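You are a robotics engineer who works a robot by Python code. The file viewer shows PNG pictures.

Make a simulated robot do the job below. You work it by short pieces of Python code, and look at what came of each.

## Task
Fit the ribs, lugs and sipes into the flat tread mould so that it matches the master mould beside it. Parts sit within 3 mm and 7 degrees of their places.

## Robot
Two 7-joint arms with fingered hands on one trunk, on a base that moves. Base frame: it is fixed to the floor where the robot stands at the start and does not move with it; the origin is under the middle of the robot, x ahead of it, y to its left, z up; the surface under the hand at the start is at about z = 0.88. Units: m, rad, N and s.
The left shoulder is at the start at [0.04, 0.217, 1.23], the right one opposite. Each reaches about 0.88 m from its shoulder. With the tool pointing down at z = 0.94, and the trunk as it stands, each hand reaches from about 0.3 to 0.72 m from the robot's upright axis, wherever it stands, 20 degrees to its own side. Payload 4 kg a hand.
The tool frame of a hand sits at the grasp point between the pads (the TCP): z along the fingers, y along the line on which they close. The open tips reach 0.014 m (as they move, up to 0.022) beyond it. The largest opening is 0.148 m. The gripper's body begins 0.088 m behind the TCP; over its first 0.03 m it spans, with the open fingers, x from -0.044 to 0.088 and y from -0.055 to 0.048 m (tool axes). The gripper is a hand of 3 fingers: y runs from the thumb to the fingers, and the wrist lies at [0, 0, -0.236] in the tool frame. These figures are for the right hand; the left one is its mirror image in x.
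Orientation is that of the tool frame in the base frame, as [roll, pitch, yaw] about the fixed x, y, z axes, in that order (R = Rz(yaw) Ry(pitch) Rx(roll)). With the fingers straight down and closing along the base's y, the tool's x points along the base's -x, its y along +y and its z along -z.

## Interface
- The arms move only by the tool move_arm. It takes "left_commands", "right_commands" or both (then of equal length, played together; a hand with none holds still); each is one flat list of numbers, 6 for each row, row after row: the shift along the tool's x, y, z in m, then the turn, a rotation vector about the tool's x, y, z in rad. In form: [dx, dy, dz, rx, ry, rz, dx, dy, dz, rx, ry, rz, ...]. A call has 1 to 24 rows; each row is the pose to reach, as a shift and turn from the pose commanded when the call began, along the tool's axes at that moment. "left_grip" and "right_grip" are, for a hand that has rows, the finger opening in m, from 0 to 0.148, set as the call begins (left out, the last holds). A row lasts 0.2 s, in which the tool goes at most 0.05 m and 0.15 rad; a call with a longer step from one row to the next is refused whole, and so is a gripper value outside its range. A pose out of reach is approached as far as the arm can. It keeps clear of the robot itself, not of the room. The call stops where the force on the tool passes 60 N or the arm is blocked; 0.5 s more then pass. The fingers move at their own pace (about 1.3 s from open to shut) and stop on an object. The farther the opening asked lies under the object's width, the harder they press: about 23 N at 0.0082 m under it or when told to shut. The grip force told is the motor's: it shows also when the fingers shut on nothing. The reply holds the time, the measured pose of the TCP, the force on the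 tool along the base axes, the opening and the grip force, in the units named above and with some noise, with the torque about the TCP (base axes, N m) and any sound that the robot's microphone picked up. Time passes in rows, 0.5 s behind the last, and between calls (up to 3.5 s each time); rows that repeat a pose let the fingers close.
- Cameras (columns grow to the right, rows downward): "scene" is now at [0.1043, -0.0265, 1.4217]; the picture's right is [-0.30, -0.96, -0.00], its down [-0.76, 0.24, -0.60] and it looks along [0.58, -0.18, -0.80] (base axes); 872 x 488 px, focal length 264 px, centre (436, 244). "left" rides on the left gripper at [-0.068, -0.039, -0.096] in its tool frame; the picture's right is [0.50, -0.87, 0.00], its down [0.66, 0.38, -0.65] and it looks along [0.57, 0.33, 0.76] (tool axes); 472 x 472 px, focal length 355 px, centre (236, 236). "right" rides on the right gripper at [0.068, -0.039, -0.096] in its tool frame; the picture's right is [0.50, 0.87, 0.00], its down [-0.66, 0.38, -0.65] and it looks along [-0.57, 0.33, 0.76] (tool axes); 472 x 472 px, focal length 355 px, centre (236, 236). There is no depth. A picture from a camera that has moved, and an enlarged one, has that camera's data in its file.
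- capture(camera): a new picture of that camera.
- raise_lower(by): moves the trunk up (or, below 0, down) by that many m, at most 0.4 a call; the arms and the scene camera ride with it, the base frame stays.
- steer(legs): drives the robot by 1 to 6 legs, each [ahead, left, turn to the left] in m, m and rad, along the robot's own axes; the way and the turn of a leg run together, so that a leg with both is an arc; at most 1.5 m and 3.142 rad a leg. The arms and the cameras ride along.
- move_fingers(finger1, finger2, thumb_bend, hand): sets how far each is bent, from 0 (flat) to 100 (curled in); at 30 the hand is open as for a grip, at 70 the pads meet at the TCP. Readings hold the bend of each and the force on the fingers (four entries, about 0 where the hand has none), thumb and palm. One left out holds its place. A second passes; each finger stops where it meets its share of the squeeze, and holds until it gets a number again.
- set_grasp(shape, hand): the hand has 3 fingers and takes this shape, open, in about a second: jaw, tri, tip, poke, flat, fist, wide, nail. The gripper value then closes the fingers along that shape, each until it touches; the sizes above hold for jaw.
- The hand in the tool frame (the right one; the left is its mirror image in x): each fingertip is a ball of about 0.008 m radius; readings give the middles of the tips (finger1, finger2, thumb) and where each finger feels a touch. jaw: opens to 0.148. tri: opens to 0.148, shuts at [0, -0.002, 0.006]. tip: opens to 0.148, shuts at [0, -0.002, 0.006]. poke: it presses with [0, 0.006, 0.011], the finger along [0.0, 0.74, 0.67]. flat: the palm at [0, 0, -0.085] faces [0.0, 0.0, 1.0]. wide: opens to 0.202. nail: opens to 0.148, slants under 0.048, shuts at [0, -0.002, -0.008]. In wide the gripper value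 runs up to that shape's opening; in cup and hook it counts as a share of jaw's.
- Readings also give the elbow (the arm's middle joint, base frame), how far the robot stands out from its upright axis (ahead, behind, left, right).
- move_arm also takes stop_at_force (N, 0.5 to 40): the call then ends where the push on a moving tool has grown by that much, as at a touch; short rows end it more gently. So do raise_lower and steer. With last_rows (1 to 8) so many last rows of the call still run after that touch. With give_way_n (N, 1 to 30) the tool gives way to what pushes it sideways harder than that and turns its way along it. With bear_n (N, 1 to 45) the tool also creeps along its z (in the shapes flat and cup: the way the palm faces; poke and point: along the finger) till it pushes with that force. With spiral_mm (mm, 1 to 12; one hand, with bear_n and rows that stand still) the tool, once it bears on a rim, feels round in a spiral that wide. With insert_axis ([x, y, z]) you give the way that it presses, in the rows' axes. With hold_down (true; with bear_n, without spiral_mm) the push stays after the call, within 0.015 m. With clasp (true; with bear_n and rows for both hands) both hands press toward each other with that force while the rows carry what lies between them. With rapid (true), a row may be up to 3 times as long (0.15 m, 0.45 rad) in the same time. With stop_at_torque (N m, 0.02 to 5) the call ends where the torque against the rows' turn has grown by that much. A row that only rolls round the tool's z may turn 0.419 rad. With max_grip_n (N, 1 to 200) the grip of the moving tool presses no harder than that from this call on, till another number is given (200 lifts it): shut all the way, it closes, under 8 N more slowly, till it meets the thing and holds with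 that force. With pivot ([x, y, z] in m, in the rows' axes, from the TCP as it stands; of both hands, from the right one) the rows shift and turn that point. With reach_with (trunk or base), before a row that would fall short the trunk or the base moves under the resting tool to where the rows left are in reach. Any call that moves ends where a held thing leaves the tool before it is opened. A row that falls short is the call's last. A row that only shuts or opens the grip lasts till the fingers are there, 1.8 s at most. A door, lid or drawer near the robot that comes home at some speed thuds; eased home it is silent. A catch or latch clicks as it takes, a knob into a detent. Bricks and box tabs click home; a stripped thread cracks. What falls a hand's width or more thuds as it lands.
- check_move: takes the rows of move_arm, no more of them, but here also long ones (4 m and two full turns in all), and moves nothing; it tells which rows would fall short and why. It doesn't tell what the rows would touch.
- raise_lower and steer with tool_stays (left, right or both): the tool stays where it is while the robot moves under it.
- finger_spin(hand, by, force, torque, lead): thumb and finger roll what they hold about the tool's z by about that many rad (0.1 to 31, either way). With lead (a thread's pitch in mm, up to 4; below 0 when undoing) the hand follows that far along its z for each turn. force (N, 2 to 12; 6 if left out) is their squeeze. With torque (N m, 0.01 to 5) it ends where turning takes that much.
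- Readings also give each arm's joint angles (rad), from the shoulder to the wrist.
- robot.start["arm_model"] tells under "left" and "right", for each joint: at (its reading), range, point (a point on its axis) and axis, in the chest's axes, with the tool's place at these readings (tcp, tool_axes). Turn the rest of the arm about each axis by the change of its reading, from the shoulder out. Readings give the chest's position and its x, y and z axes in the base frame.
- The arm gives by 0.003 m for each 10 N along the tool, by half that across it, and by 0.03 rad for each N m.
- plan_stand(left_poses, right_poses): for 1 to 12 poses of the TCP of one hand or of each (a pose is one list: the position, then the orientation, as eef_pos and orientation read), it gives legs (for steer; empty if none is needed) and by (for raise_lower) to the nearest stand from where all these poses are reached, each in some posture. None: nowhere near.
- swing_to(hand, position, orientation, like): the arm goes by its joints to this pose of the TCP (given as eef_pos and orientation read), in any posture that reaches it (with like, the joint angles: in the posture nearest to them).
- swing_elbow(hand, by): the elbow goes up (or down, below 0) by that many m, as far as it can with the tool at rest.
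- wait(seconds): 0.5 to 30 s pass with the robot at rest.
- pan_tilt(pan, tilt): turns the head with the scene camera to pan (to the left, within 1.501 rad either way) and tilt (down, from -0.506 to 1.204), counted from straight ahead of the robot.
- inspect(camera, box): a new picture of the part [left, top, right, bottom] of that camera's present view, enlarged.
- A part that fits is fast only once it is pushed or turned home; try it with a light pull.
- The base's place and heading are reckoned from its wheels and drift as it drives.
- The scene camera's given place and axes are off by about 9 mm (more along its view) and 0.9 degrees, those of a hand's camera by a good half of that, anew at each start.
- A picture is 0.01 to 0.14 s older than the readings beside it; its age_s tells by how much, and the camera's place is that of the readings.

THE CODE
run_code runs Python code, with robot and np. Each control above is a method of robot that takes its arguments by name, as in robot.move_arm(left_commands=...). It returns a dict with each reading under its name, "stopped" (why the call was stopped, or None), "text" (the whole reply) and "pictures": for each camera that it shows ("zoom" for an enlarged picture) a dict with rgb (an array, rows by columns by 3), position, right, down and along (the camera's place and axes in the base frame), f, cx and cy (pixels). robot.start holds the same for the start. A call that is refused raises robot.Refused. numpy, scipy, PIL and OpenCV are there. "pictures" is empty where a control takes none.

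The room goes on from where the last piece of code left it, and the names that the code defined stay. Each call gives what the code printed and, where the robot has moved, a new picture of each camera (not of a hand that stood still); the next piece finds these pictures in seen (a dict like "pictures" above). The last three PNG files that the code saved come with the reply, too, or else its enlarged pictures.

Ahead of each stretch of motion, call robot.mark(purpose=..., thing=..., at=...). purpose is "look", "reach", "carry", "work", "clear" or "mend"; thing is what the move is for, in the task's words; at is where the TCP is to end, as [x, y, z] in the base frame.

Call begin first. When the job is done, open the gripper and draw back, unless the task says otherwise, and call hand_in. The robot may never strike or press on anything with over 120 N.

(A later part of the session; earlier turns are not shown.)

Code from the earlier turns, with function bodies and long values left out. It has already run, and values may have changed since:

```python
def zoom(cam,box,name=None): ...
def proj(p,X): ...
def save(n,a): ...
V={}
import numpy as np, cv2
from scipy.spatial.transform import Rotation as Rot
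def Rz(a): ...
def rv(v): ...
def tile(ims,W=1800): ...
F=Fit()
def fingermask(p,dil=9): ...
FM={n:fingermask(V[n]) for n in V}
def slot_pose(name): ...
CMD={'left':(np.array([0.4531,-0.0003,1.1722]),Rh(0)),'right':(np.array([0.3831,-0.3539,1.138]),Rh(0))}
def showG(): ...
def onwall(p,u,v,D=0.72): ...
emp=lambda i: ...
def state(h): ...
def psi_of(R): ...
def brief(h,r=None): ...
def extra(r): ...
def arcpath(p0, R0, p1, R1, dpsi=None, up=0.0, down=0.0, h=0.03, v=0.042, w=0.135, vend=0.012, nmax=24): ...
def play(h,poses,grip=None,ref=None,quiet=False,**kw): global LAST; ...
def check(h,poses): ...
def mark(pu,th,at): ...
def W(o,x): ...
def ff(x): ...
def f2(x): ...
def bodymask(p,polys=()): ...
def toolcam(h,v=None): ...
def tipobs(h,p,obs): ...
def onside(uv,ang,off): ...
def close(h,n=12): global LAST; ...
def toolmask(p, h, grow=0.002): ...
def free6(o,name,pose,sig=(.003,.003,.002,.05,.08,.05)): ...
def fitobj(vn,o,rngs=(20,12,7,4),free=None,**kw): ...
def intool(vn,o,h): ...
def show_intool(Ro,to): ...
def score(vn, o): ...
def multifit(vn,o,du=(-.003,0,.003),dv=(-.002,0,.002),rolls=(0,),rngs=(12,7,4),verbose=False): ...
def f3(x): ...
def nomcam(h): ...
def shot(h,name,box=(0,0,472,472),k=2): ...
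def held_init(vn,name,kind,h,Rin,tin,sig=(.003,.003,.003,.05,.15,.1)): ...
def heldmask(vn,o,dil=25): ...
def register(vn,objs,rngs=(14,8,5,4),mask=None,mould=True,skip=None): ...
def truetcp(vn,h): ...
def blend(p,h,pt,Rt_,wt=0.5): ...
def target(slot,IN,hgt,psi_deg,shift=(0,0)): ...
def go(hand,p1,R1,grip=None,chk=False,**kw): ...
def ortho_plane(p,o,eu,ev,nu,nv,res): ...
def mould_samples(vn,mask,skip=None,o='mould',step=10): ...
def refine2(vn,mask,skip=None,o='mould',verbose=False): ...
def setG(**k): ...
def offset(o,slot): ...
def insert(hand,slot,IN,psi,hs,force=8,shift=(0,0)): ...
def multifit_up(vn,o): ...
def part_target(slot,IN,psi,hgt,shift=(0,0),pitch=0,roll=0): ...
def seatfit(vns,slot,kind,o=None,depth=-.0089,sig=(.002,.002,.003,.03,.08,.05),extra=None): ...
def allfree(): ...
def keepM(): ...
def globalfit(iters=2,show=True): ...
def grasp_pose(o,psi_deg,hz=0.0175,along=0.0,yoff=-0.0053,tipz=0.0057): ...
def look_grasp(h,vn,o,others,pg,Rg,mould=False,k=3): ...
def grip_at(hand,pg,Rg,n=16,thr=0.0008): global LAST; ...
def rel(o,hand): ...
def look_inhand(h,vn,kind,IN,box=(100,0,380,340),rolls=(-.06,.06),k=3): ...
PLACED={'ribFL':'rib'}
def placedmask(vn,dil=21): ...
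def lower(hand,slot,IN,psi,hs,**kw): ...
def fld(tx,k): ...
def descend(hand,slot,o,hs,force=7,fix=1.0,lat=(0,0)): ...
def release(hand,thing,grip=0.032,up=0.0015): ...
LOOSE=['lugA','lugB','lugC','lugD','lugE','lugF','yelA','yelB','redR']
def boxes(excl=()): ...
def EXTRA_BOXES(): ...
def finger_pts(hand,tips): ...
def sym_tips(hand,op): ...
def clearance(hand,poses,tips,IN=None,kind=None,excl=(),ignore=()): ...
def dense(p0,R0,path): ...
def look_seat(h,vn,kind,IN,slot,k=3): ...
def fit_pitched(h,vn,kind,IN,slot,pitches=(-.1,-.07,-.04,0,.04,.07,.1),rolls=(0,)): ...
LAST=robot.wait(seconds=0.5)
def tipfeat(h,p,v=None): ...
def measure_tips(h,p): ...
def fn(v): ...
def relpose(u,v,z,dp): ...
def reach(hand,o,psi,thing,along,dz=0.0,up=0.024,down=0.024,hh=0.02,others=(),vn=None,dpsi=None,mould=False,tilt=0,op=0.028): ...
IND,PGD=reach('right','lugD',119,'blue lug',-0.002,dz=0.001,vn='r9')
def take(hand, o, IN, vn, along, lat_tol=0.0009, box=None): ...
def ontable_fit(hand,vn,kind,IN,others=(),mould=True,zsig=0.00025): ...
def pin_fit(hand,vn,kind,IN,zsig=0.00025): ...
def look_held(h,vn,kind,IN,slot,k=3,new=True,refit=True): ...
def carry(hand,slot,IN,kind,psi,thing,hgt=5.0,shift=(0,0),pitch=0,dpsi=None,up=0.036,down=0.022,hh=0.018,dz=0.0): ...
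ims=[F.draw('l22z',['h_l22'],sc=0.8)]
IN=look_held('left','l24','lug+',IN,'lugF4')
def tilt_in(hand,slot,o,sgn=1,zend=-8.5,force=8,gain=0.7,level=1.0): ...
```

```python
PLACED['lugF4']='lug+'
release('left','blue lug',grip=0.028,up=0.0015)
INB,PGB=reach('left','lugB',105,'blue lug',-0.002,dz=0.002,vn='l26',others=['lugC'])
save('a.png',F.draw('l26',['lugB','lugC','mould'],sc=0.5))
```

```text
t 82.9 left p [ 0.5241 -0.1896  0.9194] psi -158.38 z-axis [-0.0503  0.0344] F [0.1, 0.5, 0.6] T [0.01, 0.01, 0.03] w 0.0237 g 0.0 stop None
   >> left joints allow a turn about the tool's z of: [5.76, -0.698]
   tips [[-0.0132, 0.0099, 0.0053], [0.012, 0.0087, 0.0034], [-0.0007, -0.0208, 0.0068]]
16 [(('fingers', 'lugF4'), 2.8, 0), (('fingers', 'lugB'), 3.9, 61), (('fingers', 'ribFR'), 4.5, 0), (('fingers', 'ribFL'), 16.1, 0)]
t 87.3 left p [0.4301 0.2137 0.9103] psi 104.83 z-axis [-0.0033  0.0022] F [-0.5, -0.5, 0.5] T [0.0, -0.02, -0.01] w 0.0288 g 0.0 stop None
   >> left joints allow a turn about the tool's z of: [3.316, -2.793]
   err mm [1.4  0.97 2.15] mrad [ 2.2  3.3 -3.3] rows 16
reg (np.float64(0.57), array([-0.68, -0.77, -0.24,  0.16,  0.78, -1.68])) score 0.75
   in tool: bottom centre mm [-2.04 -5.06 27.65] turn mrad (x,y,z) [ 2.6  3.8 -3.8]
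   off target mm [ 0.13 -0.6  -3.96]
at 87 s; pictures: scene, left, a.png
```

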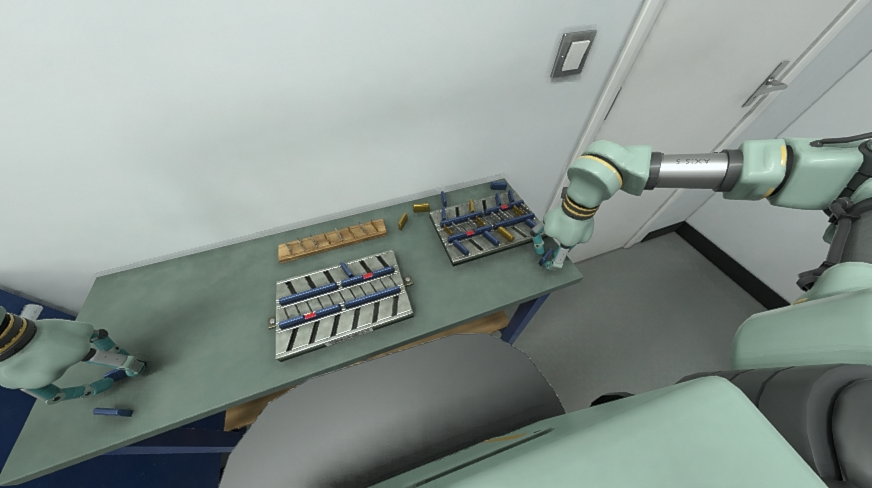

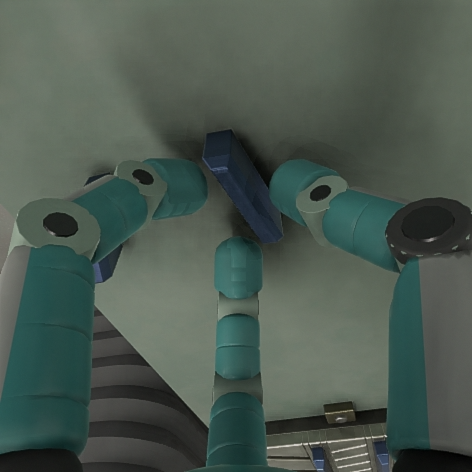

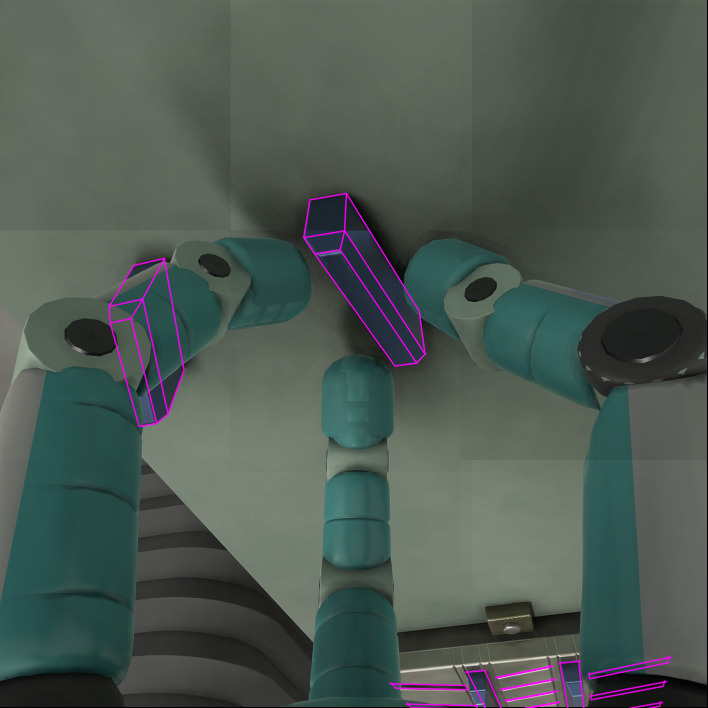

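```python
def take(hand,o,IN,vn,along,others=(),mould=True,lat_tol=0.0009):
    Rin,tin=IN; p0,R0=CMD[hand]; want=np.array([along,-0.0056,0.0232]); e=tin-want
    if abs(e[1])>lat_tol or abs(e[2])>0.0018 or abs(e[0])>0.0025:
        p1=p0+R0@e; print('   centring',np.round(e*1000,1)); tin=want
    else: p1=p0
    grip_at(hand,p1,R0,thr=1e-6)
    if o in LOOSE: LOOSE.remove(o)
    assert LAST[hand+'_width']>0.004
    return ontable_fit(hand,vn,F.kind[o],(Rin,tin),others=others,mould=mould,zsig=0.0003 if (mould or others) else 0.0006)
def pin_fit(hand,vn,kind,IN,zsig=0.00025):
    o='h_'+vn; vz=vn+'z'; shot(hand,vz,box=(150,80,325,300),k=4)
    held_init(vz,o,kind,hand,*IN); x=F.v['o.'+o].copy(); x[5]=0
    for it in range(2):
        x[2]=F.v['G.zt'][0]+0.0045*abs(x[4])+0.02*abs(x[5]); m=x.copy(); m[5]=0; F.add('o.'+o,x,[.003,.003,zsig,.05,.15,.02],mean=m)
        r=multifit(vz,o,du=(-.0015,0,.0015),dv=(-.001,0,.001),rolls=(-.05,0,.05)) if it==0 else fitobj(vz,o,(4,3)); x=F.v['o.'+o].copy()
    IN2=intool(vz,o,hand); tp=V[vn]['tips']; ym=(tp[:2,1].mean()+tp[2,1])/2; up=IN2[0][:,2]; yb=IN2[1][1]+up[1]*(IN2[1][2]-tp[:,2].mean())
    print('part',r,'score',round(score(vz,o),2),'centre plane at tips: picture %.2f, tips %.2f'%(yb*1000,ym*1000)); show_intool(*IN2); CMD[hand]=truetcp(vn,hand); return IN2
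def lineup(hand,slot,IN,kind,psi,vn,sgn):
    IN=look_held(hand,vn+'a',kind,IN,slot); e,ro=offset('h_'+vn+'a',slot)
    assert abs(e[0])<5 and abs(e[1])<4 and 2<e[2]<12
    lower(hand,slot,IN,psi,[((e[2]+3.0)/2,(-0.9*sgn,0),0.06*sgn),(3.0,(-0.9*sgn,0),0.06*sgn)])
    IN=look_held(hand,vn+'b',kind,IN,slot)
    save('a.png',tile([F.draw(vn+'b',['h_'+vn+'b','mould'],sc=0.55),F.draw(vn+'bz',['h_'+vn+'b','mould'],[0,50,700,750],1.1)])); return IN
IN=take('left','lugB',INB,'l27',-0.002,others=['lugC'])
carry('left','lugF1',IN,'lug+',202,'blue lug',hgt=7,shift=(-0.3,0),pitch=0.06)
IN=lineup('left','lugF1',IN,'lug+',202,'l28',1)
```

```text
centring [-0.   0.5  4.5]
t 89.6 left p [0.4295 0.2122 0.9063] psi 104.83 z-axis [-0.0033  0.0022] F [-0.1, 0.7, -1.6] T [0.0, -0.02, -0.03] w 0.0125 g 16.1 stop None
   tips [[-0.0051, 0.0051, 0.0038], [0.0057, 0.0053, 0.0037], [0.0005, -0.0148, 0.0051]] [13.5, 0.1, 0.0, 0.0, 13.8, 0.0]
   reg (np.float64(0.28), array([ 0.66, -0.42, -1.1 , -0.04,  0.36, -0.28]), array([0.53, 0.39, 0.71, 2.18, 2.69, 2.71]))
part (75, np.float64(0.57)) score 0.69 centre plane at tips: picture -5.48, tips -4.80
   in tool: bottom centre mm [-1.77 -4.76 22.06] turn mrad (x,y,z) [-40.7  14.1  -8.9]
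17 [(('part', 'ribFL'), 2.7, 64), (('part', 'plate'), 5.6, 65), (('fingers', 'plate'), 16.1, 65), (('fingers', 'ribFL'), 20.2, 65)]
t 94.3 left p [ 0.52   -0.0715  0.9329] psi -158.81 z-axis [-0.0847  0.0137] F [0.2, -0.1, -0.3] T [-0.02, -0.01, -0.02] w 0.0121 g 16.3 stop None
   >> left joints allow a turn about the tool's z of: [5.585, -0.873]
   err mm [1.59 0.13 0.6 ] mrad [ 3.4  1.  -0.6] rows 17
reg (149, 1.01, 1.16) [-0.35 -0.1   0.08  0.18 -0.99  0.75] part (0.79, 0.91, 0.908, (83, np.float64(0.8)))
   in tool: bottom centre mm [-1.83 -4.95 22.12] turn mrad (x,y,z) [-42.1  10.   -5.5]
   part in slot frame mm, mrad [0.52 1.33 7.87] [ 2.1 63.5 -2.5]
   true - cmd mm [0.42 1.31 0.89] mrad [3.7 0.7 0.6]
t 94.9 left p [ 0.5183 -0.0736  0.9285] psi -158.81 z-axis [-0.0847  0.0137] F [-0.3, 0.5, -2.6] T [0.01, -0.01, 0.01] w 0.0121 g 15.9 stop None
   >> left joints allow a turn about the tool's z of: [5.585, -0.873]
   err mm [ 0.37 -1.54  0.15] mrad [ 0.3  4.3 -3.8] rows 2
reg (146, 1.05, 1.15) [-0.79 -0.14 -0.35  0.33 -0.03  1.8 ] part (0.91, 0.92, 0.917, (85, np.float64(0.57)))
   in tool: bottom centre mm [-1.97 -4.96 22.04] turn mrad (x,y,z) [-42.9   6.4  -3.3]
   part in slot frame mm, mrad [-1.86 -0.56  3.1 ] [ 1.7 67.8 -3.9]
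   true - cmd mm [-0.46 -0.86 -0.02] mrad [ 0.8  4.8 -1.9]
at 95 s; pictures: scene, left, a.png
```

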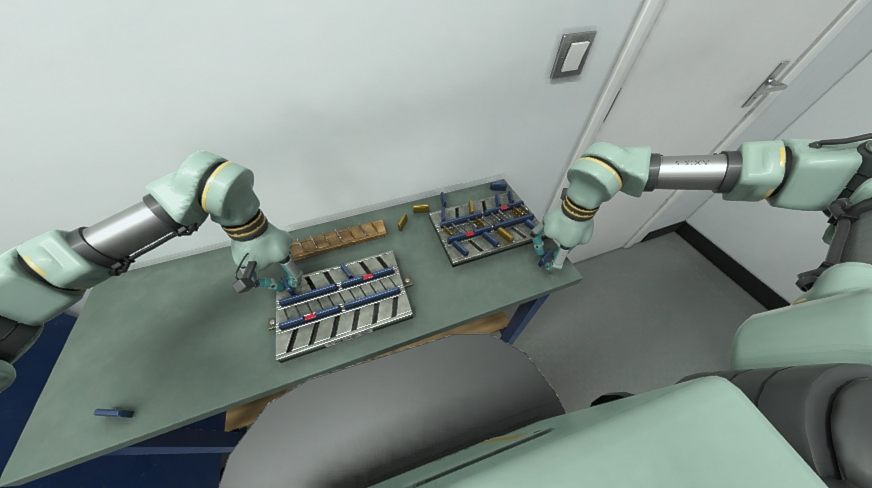

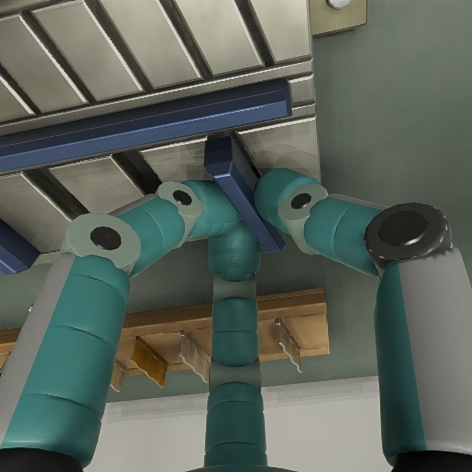

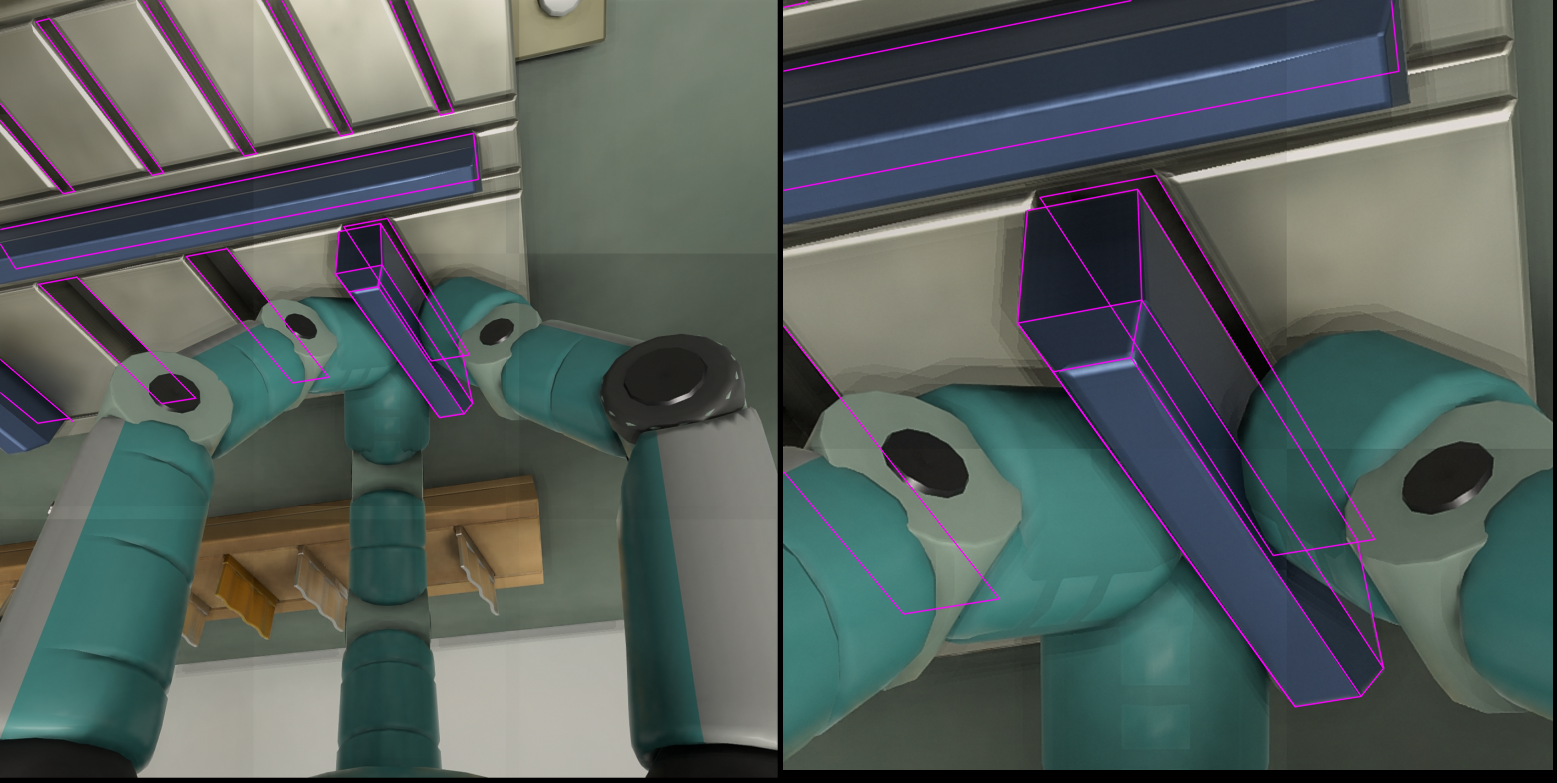

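```python
def seat(hand,slot,IN,kind,vn,sgn):
    tilt_in(hand,slot,'h_'+vn+'b',sgn,gain=0.85)
    tt=look_seat(hand,vn+'c',kind,IN,slot); save('a.png',F.draw(vn+'c',['h_'+vn+'c','mould'],[400,200,1100,900],0.9)); return tt
tt=seat('left','lugF1',IN,'lug+','l28',1)
```

```text
t 97.0 left p [ 0.5174 -0.0732  0.9164] psi -158.43 z-axis [-0.0252  0.0337] F [-2.3, -0.5, 1.0] T [0.03, 0.04, 0.01] w 0.012 g 15.4 stop None
   >> left joints allow a turn about the tool's z of: [5.76, -0.873]
   err mm [-0.31 -0.98 -0.52] mrad [-5.5  2.7  2.1] rows 9
   if unmoved in hand [-0.38 -0.1  -8.7 ] [-3.2  3.1 -1.4]
   fitted (43, np.float64(0.35)) [-0.57 -0.12 -8.69] [-8.7  3.1  3.2]
   true - cmd mm [-0.37 -0.13 -0.18] mrad [-5.8  1.   2.4]
at 97 s; pictures: scene, left, a.png
```

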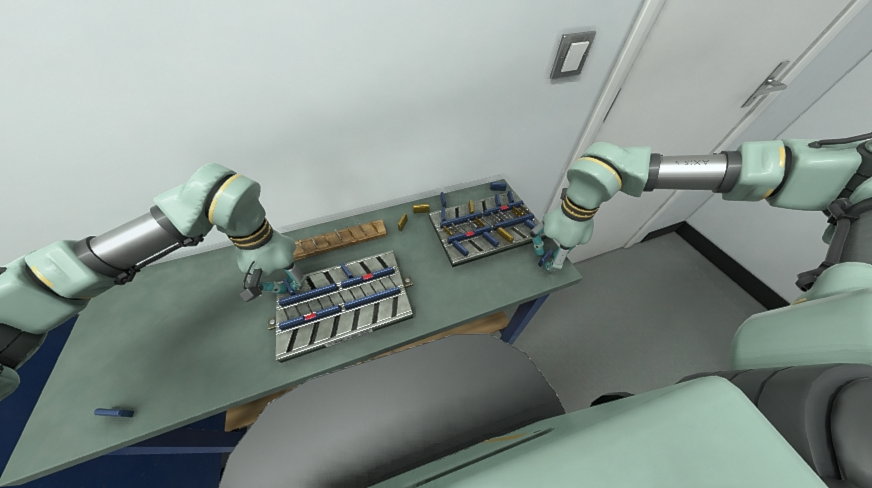

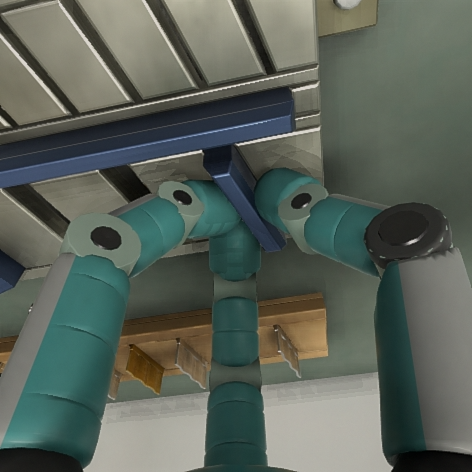

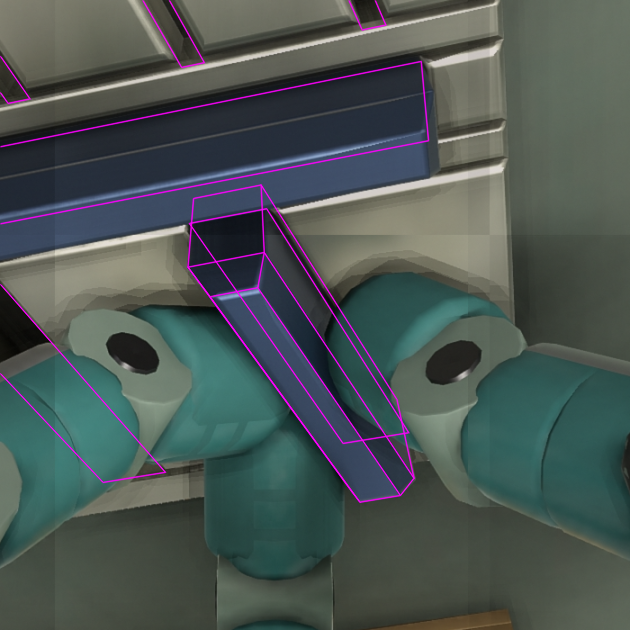

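```python
PLACED['lugF1']='lug+'
release('left','blue lug',grip=0.028,up=0.0015)
INC,PGC=reach('left','lugC',70,'blue lug',0.002,dz=0.0,vn='l29')
IND=look_grasp('right','r10','lugD',[],*PGD)
mark('reach','blue lug',PGD[0])
IN=take('right','lugD',IND,'r11',-0.002,mould=False)
carry('right','lugF6',IN,'lug+',202,'blue lug',hgt=7,shift=(-0.3,0),pitch=0.06,up=0.045,hh=0.025)
IN=lineup('right','lugF6',IN,'lug+',202,'r12',1)
```

```text
t 98.0 left p [ 0.5174 -0.0737  0.918 ] psi -158.54 z-axis [-0.0242  0.0341] F [-0.2, 0.1, -0.1] T [0.01, -0.01, -0.01] w 0.0282 g 0.0 stop None
   >> left joints allow a turn about the tool's z of: [5.76, -0.873]
   tips [[-0.0152, 0.0087, 0.0044], [0.0146, 0.0081, 0.0047], [0.0004, -0.0233, 0.0041]]
21 [(('fingers', 'ribFL'), 3.8, 0), (('fingers', 'lugC'), 3.9, 81), (('fingers', 'lugF1'), 4.1, 0), (('fingers', 'ribNL'), 41.0, 20)]
t 102.9 left p [0.3598 0.2142 0.9035] psi 70.16 z-axis [ 0.0014 -0.0037] F [-0.2, 0.0, 0.0] T [0.02, -0.02, 0.01] w 0.0285 g 0.1 stop None
   >> left joints allow a turn about the tool's z of: [2.618, -3.142]
   err mm [-0.99 -0.47 -2.65] mrad [-3.7 -1.4 -0.8] rows 21
reg (np.float64(0.69), array([-0.03,  0.13,  0.05,  0.51,  1.3 ,  1.16])) score 0.81
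   in tool: bottom centre mm [ 1.63 -6.87 21.42] turn mrad (x,y,z) [-1.5 -3.1  1.1]
   off target mm [0.31 1.3  2.3 ]
reg (np.float64(0.7), array([-0.23,  0.72, -0.45, -0.63,  1.27, -0.92])) score 0.86
   in tool: bottom centre mm [ 0.14 -5.55 22.81] turn mrad (x,y,z) [-0.7  1.8  1.8]
   off target mm [-2.09 -0.03  0.89]
t 104.3 right p [ 0.4243 -0.6435  0.9049] psi 119.21 z-axis [0.0003 0.0048] F [0.4, -0.6, 0.8] T [-0.03, 0.03, 0.02] w 0.0118 g 16.2 stop None
   tips [[0.0065, 0.0062, 0.0029], [-0.0059, 0.0061, 0.0028], [-0.0003, -0.0124, 0.0058]] [10.1, 10.5, 0.0, 0.1, 13.8, 0.1]
part (74, np.float64(0.24)) score 0.78 centre plane at tips: picture -3.34, tips -3.12
   in tool: bottom centre mm [-0.26 -1.95 21.8 ] turn mrad (x,y,z) [-77.4  10.9 -14.7]
16 [(('part', 'ribFR'), 2.7, 60), (('part', 'plate'), 5.6, 61), (('fingers', 'plate'), 15.7, 61), (('fingers', 'ribFR'), 18.6, 61)]
t 108.9 right p [ 0.5279 -0.2708  0.9305] psi -159.42 z-axis [-0.094   0.0535] F [0.0, 0.7, -0.1] T [-0.02, -0.01, 0.01] w 0.0115 g 15.5 stop None
   >> right joints allow a turn about the tool's z of: [4.538, -1.92]
   err mm [ 2.71 -0.66 -1.65] mrad [ 7.6  0.3 -3.1] rows 16
reg (58, 0.79, 0.89) [-0.39  0.41 -0.84  0.01  1.41 -0.87] part (0.36, 0.4, 0.625, (24, np.float64(0.48)))
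   in tool: bottom centre mm [-0.26 -2.82 22.05] turn mrad (x,y,z) [-106.8   16.    -6.4]
   part in slot frame mm, mrad [1.23 0.04 5.35] [-21.7  54.3 -11.7]
   true - cmd mm [ 1.76 -0.39 -1.5 ] mrad [ 7.8  1.8 -4.5]
t 109.5 right p [ 0.526  -0.2733  0.9275] psi -158.97 z-axis [-0.1093  0.066 ] F [0.1, -0.2, -0.3] T [-0.02, 0.0, -0.01] w 0.0115 g 15.7 stop None
   >> right joints allow a turn about the tool's z of: [4.538, -1.92]
   err mm [ 0.68 -1.58 -0.68] mrad [-5.1 -0.2 -1. ] rows 2
reg (61, 0.83, 0.89) [-0.78  0.63 -0.47 -0.07  1.85 -1.33] part (0.59, 0.6, 0.63, (52, np.float64(0.62)))
   in tool: bottom centre mm [-0.16 -3.09 22.13] turn mrad (x,y,z) [-94.   19.   -7.9]
   part in slot frame mm, mrad [-1.59 -0.09  2.67] [ 8.2 59.9 -1.9]
   true - cmd mm [-0.58 -0.53 -0.25] mrad [-5.5  1.1 -2.6]
at 110 s; pictures: scene, right, left, a.png
```

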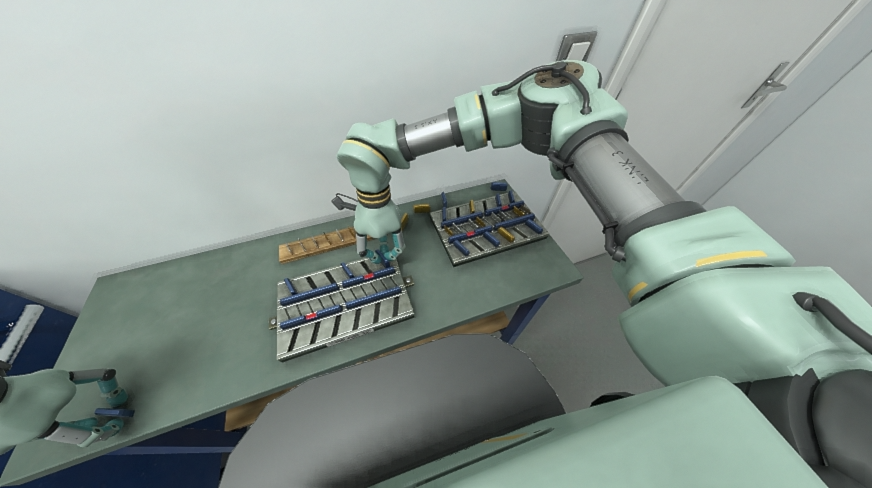

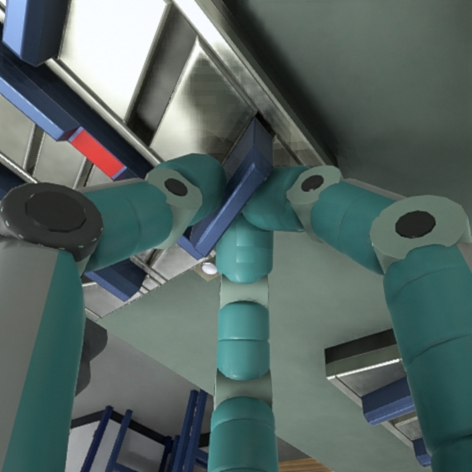

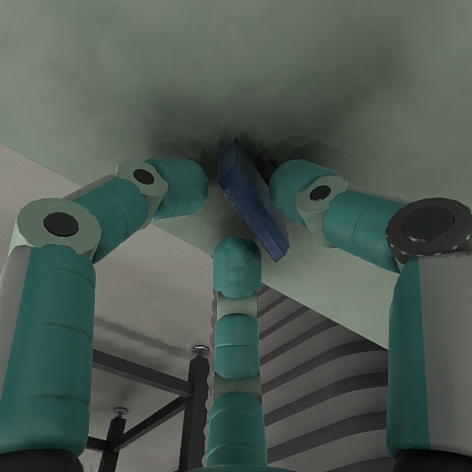

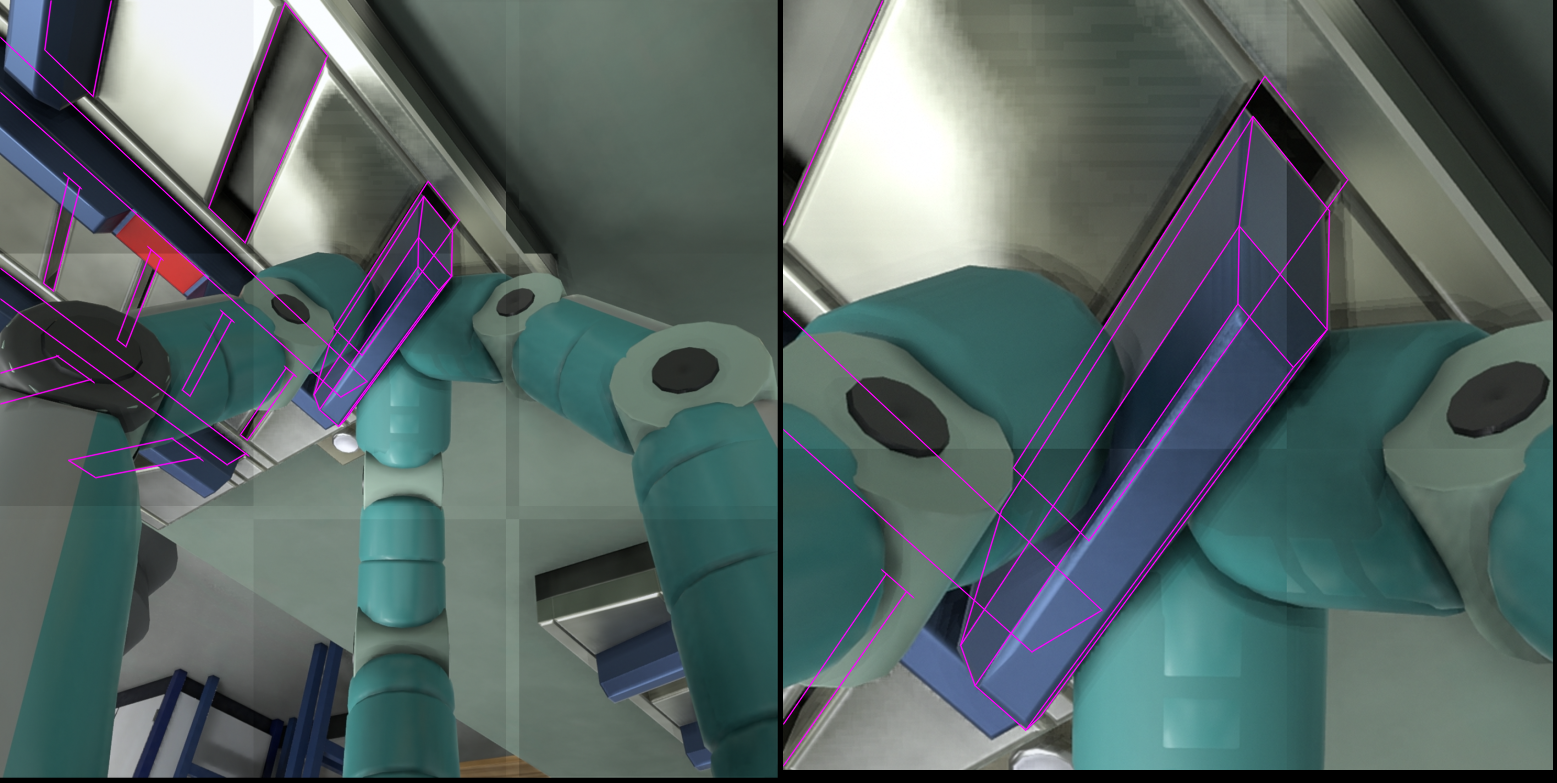

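```python
def ytips(hand,IN):
    tp=np.array(LAST[hand+'_fingertips']); ym=(tp[:2,1].mean()+tp[2,1])/2; up=IN[0][:,2]; return round((IN[1][1]+up[1]*(IN[1][2]-tp[:,2].mean()))*1000,2),round(ym*1000,2)
print(LAST['right_fingertips'],LAST.get('right_touch'),ytips('right',IN))
shot('right','r12y',box=(170,105,300,270),k=6); FM['r12y']=toolmask(V['r12y'],'right',-0.0008)|fingermask(V['r12y'],13)
held_init('r12y','h_r12b','lug+','right',*IN,sig=(.001,.001,.0005,.05,.08,.03))
print(multifit('r12y','h_r12b',du=(-.001,0,.001),dv=(-.0007,0,.0007),rolls=(-.04,0,.04),rngs=(16,9,5),verbose=True)); IN2=intool('r12y','h_r12b','right'); show_intool(*IN2); print(offset('h_r12b','lugF6'),ytips('right',IN2))
a=zoom('scene',[350,235,420,290]); a=dict(a,cam='scene'); V['s9']=a; F.add_view('s9',a,pid='scene@%.1f'%LAST['t']); FM['s9']=fingermask(a,25)
print(register('s9',[],rngs=(16,10,6,4),mask=FM['s9']|placedmask('s9')))
save('a.png',tile([F.draw('r12y',['h_r12b'],pts=True),F.draw('s9',['h_r12b','mould'])]))
```

```text
[[0.0055, 0.0052, 0.0022], [-0.006, 0.0045, 0.0027], [-0.0001, -0.0141, 0.0057]] [[0.0053, 0.0013, 0.0051], [-0.0056, 0.0008, 0.0069], [0.0002, -0.0106, 0.006]] (np.float64(-4.83), np.float64(-4.62))
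    0.649 [ 0.5212 -0.2666  0.9069  0.3686  0.0657  0.0521]
    0.646 [ 0.5211 -0.2666  0.9069  0.3683  0.0658  0.0532]
    0.646 [ 0.5212 -0.2666  0.9069  0.3684  0.0658  0.0525]
    0.646 [ 0.5212 -0.2666  0.9069  0.3684  0.0658  0.0526]
    0.644 [ 0.5212 -0.2666  0.9069  0.3684  0.0657  0.0528]
(0.646, (79, np.float64(0.53)))
   in tool: bottom centre mm [ 0.4  -4.41 21.61] turn mrad (x,y,z) [-35.3  27.4   0.9]
(array([-0.97,  1.17,  3.28]), array([ 66.5,  51.7, -13.5])) (np.float64(-5.05), np.float64(-4.62))
(np.float64(0.29), array([-0.08,  0.02, -0.66,  0.35,  0.34, -0.94]), array([1.35, 1.31, 1.5 , 2.28, 2.16, 1.91]))
at 110 s; pictures: a.png
```

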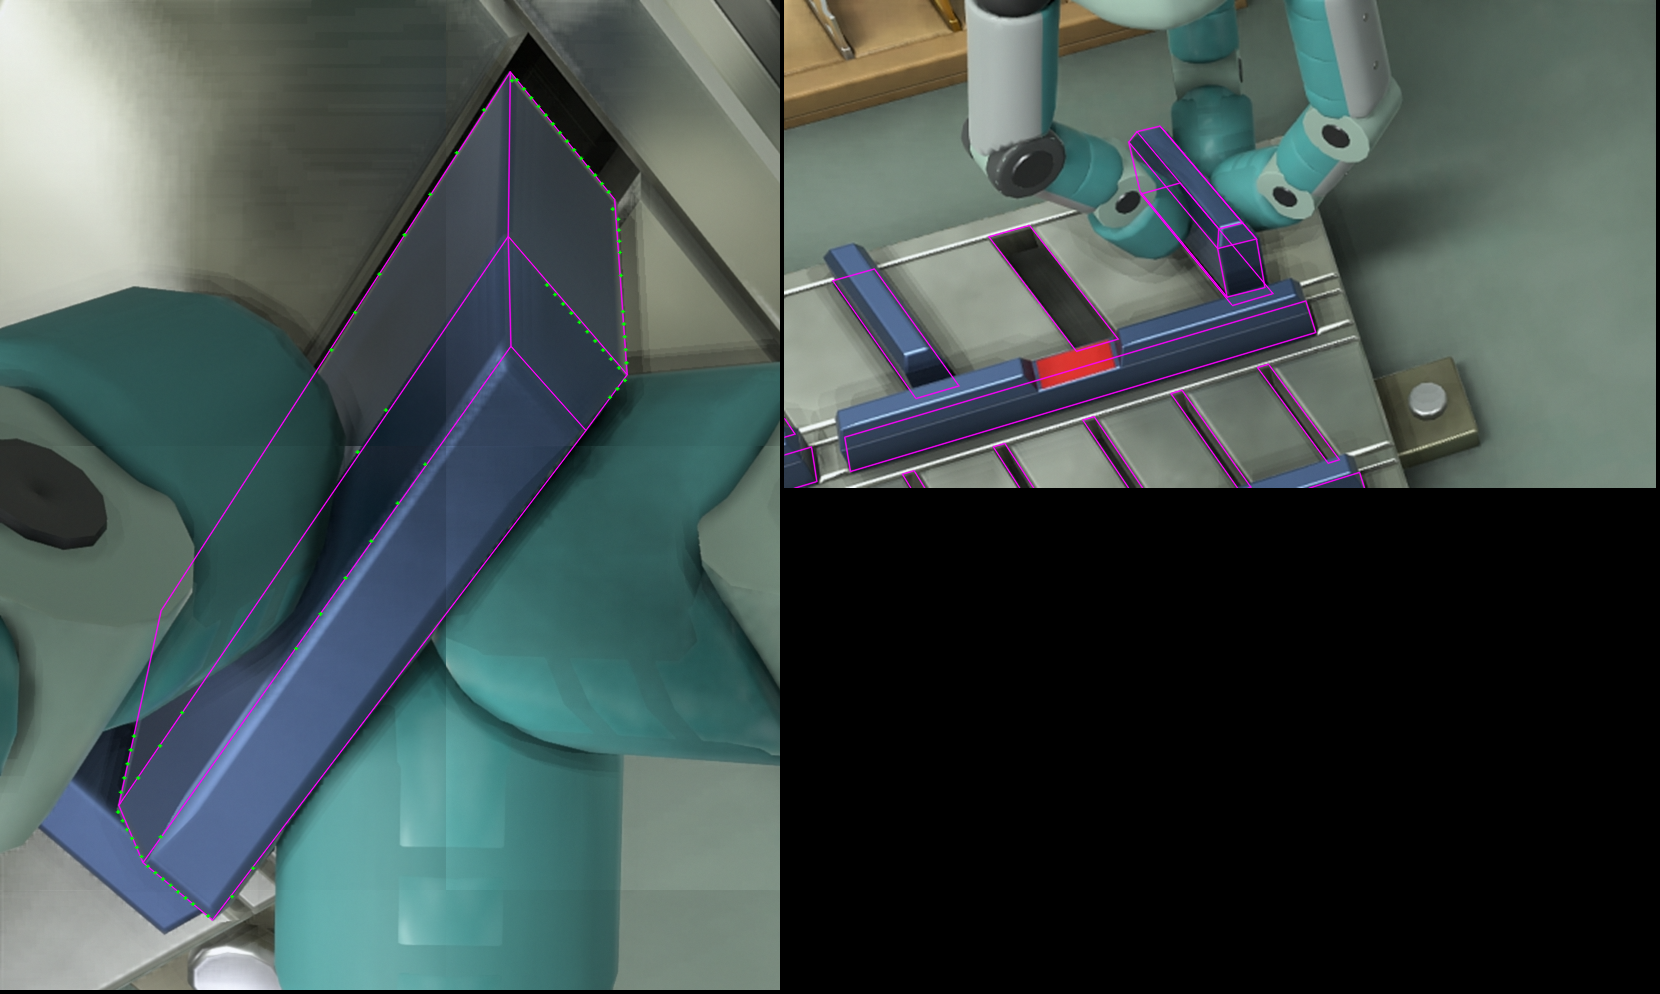

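```python
def colourmask(p,kind,yel,dil=9):
    a=p['rgb'].astype(np.float32)+6
    m=((a[...,0]/a[...,2]>1.7)&(a[...,1]/a[...,2]>1.5)) if yel else (a[...,2]/a[...,1]>1.16)&(a[...,2]/a[...,0]>1.25)
    m=cv2.morphologyEx(m.astype(np.uint8),cv2.MORPH_OPEN,np.ones((3,3),np.uint8)); return cv2.dilate(m,np.ones((dil,dil),np.uint8))==0
def scene_at(X,name,half=36,reg=True):
    p=seenscene(); uv=proj(p,X); l=int(np.clip(uv[0]-half*872/488,0,872-2*half*872/488)); t=int(uv[1]-half)
    a=dict(robot.inspect(camera='scene',box=[l,t,l+2*half*872/488,t+2*half])['pictures']['zoom'],cam='scene'); V[name]=a
    pid='scene@%.1f'%LAST['t']; F.add_view(name,a,pid=pid); FM[name]=fingermask(a,25)
    if reg: register(name,[],rngs=(16,10,6,4),mask=FM[name]|placedmask(name,13))
    return a
def seenscene(): return F.calib(V['s1'])
def look_held(h,vn,kind,IN,slot,k=3,new=True,yel=False,stereo=True):
    o='h_'+vn
    if new: shot(h,vn,k=k)
    held_init(vn,o,kind,h,*IN)
    register(vn,[],rngs=(16,12,8),mask=FM[vn]|heldmask(vn,o,35)|placedmask(vn,35)); held_init(vn,o,kind,h,*IN)
    r1=register(vn,[],rngs=(8,6,4),mask=FM[vn]|heldmask(vn,o,30)|placedmask(vn)); vz=vn+'z'
    held_init(vn,o,kind,h,*IN); b=np.array(F.bbox(vn,o,30))/k; cx,cy=int(b[0]+b[2])//2,int(b[1]+b[3])//2
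    shot(h,vz,box=(cx-74,cy-74,cx+74,cy+74),k=6); FM[vz]=toolmask(V[vz],h,-0.0008)|fingermask(V[vz],13)
    held_init(vz,o,kind,h,*IN,sig=(.001,.001,.0004,.05,.08,.025)); s0=score(vz,o)
    r3=multifit(vz,o,du=(-.001,0,.001),dv=(-.0008,0,.0008),rolls=(-.04,0,.04),rngs=(16,9,5)); e1=offset(o,slot)
    if stereo:
        vs=vn+'s'; scene_at(slot_pose(slot)[0],vs); mk=FM[vs]|colourmask(V[vs],kind,yel)|placedmask(vs,5); n=0
        for rng in(6,4,3):
            n=F.match(vs,o,rng,step=6,mask=mk); F.match(vz,o,5,step=10,mask=FM[vz]); F.solve(['o.'+o],[m for m in F.M if m['o']==o and m['v'] in(vs,vz)],iters=2)
        print('   hand only',*e1,'scene pts',F.stat(vs,o),'scene reg',F.stat(vs,'mould'))
    IN2=intool(vz,o,h); print('reg',F.stat(vn,'mould'),r1[1],'part',round(s0,2),r3,'y',ytips(h,IN2)); show_intool(*IN2); print('   part in slot frame mm, mrad',*offset(o,slot))
    tt=truetcp(vn,h); print('   true - cmd mm',np.round((tt[0]-CMD[h][0])*1000,2),'mrad',np.round(Rot.from_matrix(tt[1]@CMD[h][1].T).as_rotvec()*1000,1))
    CMD[h]=tt; save('a.png',tile([F.draw(vz,[o,'mould'],sc=0.8)]+([F.draw(vs,[o,'mould'])] if stereo else []))); return IN2
IN=look_held('right','r12b','lug+',IN2,'lugF6',new=False)
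```

```text
Traceback (most recent call last):
  File "code86", line 31, in <module>
    IN=look_held('right','r12b','lug+',IN2,'lugF6',new=False)
  File "code86", line 24, in look_held
    vs=vn+'s'; scene_at(slot_pose(slot)[0],vs); mk=FM[vs]|colourmask(V[vs],kind,yel)|placedmask(vs,5); n=0
               ~~~~~~~~^^^^^^^^^^^^^^^^^^^^^^^
  File "code86", line 8, in scene_at
    a=dict(robot.inspect(camera='scene',box=[l,t,l+2*half*872/488,t+2*half])['pictures']['zoom'],cam='scene'); V[name]=a
           ~~~~~~~~~~~~~^^^^^^^^^^^^^^^^^^^^^^^^^^^^^^^^^^^^^^^^^^^^^^^^^^^^
Refused: 580 is not a number from 0 to 488
at 110 s; pictures: 1022_zoom.png, 1023_zoom.png, 1024_zoom.png
```

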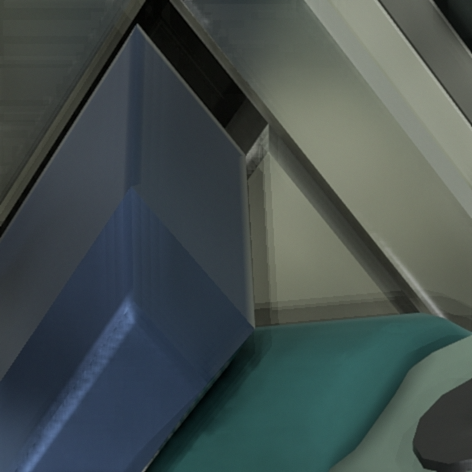

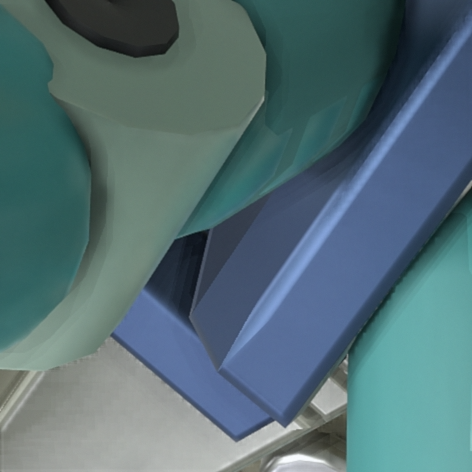

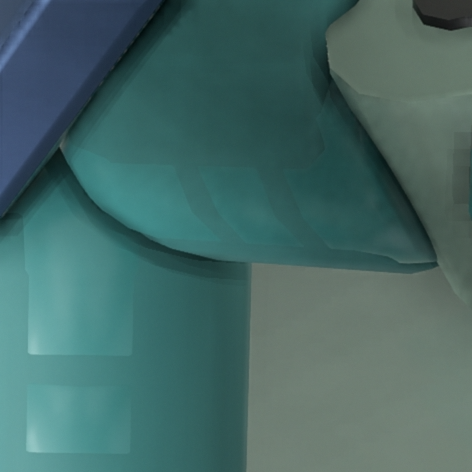

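```python
def seenscene(): return dict(F.calib(V['s1']),f=263.9,cx=436.,cy=244.)
IN=look_held('right','r12b','lug+',IN2,'lugF6',new=False)
```

```text
hand only [-0.69  1.52  3.53] [ 80.6  43.7 -11.4] scene pts (28, 0.96, 1.36) scene reg (60, 0.65, 0.74)
reg (61, 0.82, 0.89) [-0.78  0.63 -0.47 -0.08  1.84 -1.32] part 0.63 (0.632, (80, np.float64(0.62))) y (np.float64(-5.15), np.float64(-4.62))
   in tool: bottom centre mm [ 0.62 -4.76 21.44] turn mrad (x,y,z) [-21.5  35.7  -2.3]
   part in slot frame mm, mrad [-0.73  1.5   3.46] [ 80.4  43.2 -11.3]
   true - cmd mm [ 0.  0. -0.] mrad [-0. -0.  0.]
at 110 s; pictures: a.png
```

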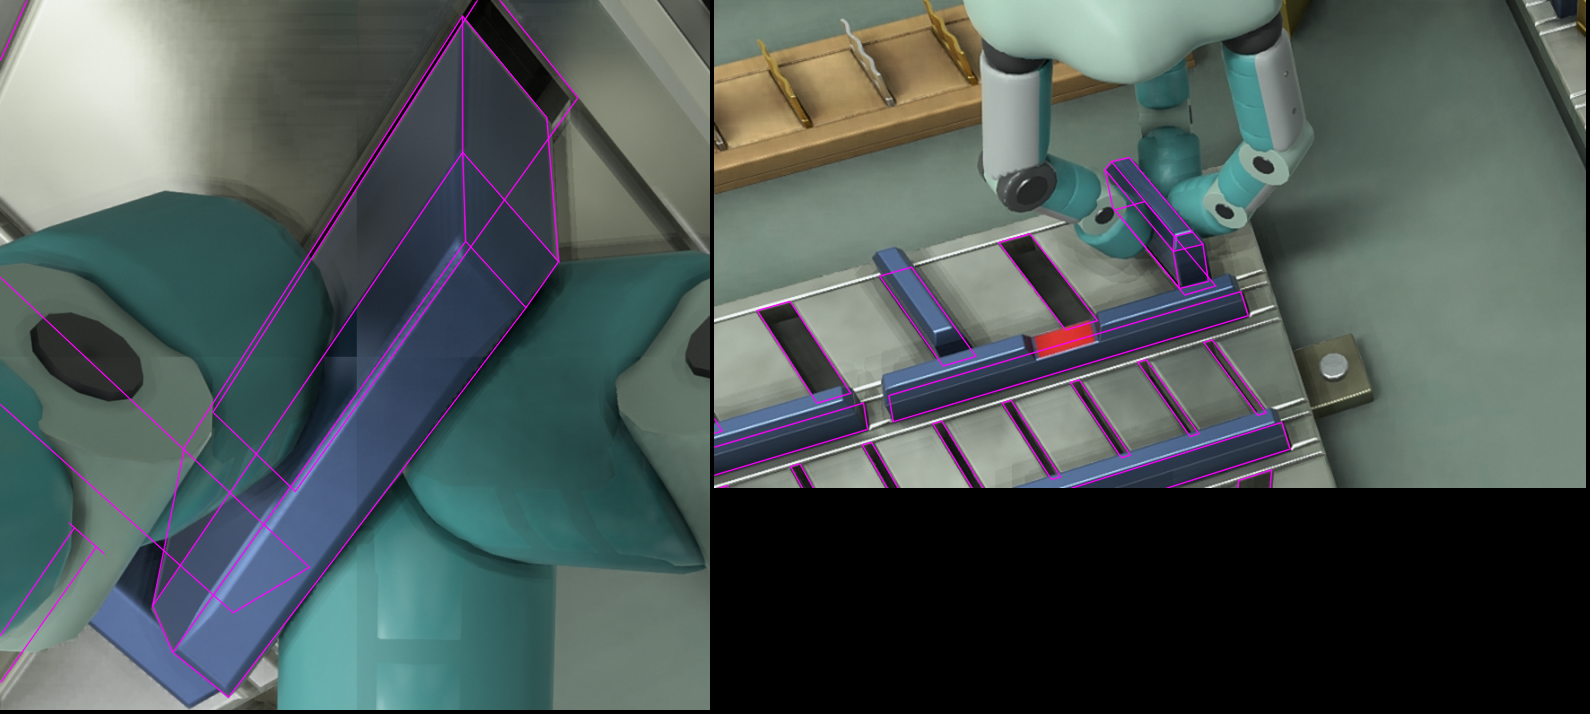

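```python
YOFF={'left':-0.0003,'right':-0.00025}
def joint_fit(h,o,vz,vs,mk,rngs=(7,5,4,3),ysig=0.0003,ws=2.0,wh=0.6):
    tp=np.array(LAST[h+'_fingertips']); ym=(tp[:2,1].mean()+tp[2,1])/2+YOFF[h]; pt,Rt_=truetcp(vz,h); X=pt+Rt_@[0,ym,tp[:,2].mean()]
    def fn(v):
        Ro,to=F.pose(o,v); return np.array([(X-to)@Ro[:,1]/ysig])
    F.X['plane']=(fn,['o.'+o])
    for rng in rngs:
        if vs: F.match(vs,o,rng,step=6,mask=mk,w=ws)
        F.match(vz,o,rng+2,step=10,mask=FM[vz],w=wh); F.solve(['o.'+o],[m for m in F.M if m['o']==o and m['v'] in(vs,vz)],iters=2,sig=1.3)
    del F.X['plane']
o,vz,vs='h_r12b','r12bz','r12bs'; mk=FM[vs]|colourmask(V[vs],'lug+',False)|placedmask(vs,5)
F.pr['o.'+o][0][2]=F.v['o.'+o][2]-0.0004
joint_fit('right',o,vz,vs,mk); IN=intool(vz,o,'right'); show_intool(*IN); print(offset(o,'lugF6'),ytips('right',IN),F.stat(vs,o),F.stat(vz,o),F.sd['o.'+o])
save('a.png',tile([F.draw(vz,[o],sc=0.9),F.draw(vs,[o,'mould'],[330,130,560,330],4,pts=True)]))
```

```text
in tool: bottom centre mm [ 0.4  -4.16 21.68] turn mrad (x,y,z) [-38.2  29.2 -13.4]
(array([-0.98,  0.92,  3.18]), array([64.2, 49.2,  0.8])) (np.float64(-4.85), np.float64(-4.62)) (27, 0.63, 0.65) (82, 1.64, 1.76) [0.0001 0.0001 0.0002 0.0053 0.0083 0.0112]
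at 110 s; pictures: a.png
```

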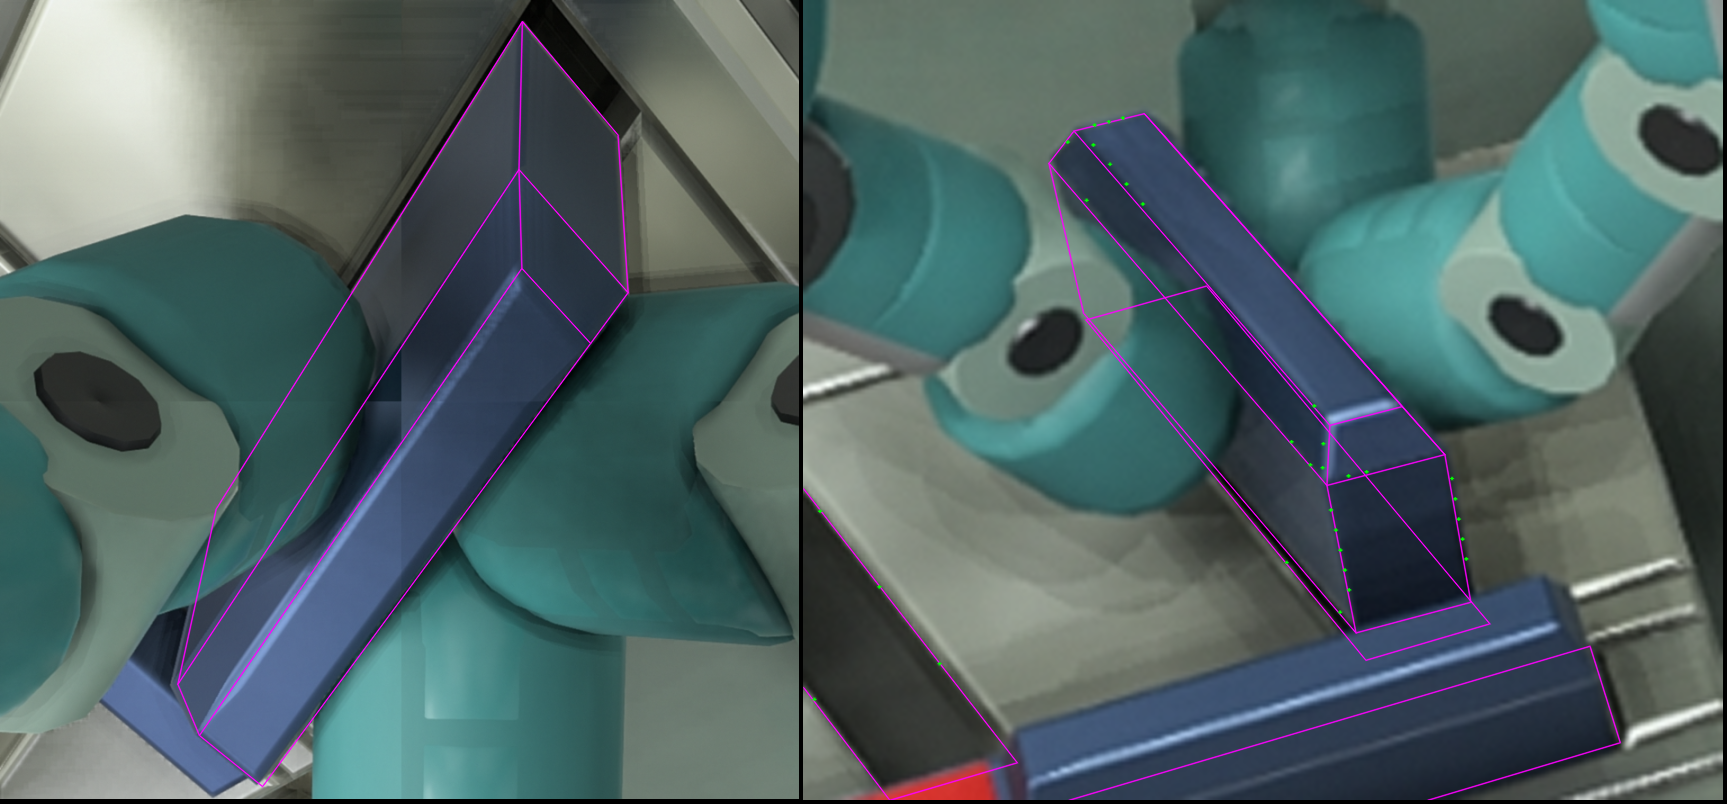

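```python
import inspect as _i
print(offset('h_r12b','lugF6'), F.kind['h_r12b'], CMD['right'], YOFF)
```

```text
(array([-0.98,  0.92,  3.18]), array([64.2, 49.2,  0.8])) lug+ (array([ 0.5247, -0.2722,  0.9279]), array([[ 0.9282,  0.3554, -0.1104],
       [ 0.3637, -0.9292,  0.0658],
       [-0.0792, -0.1012, -0.9917]])) {'left': -0.0003, 'right': -0.00025}
at 110 s; pictures: none, as the robot has not moved
```

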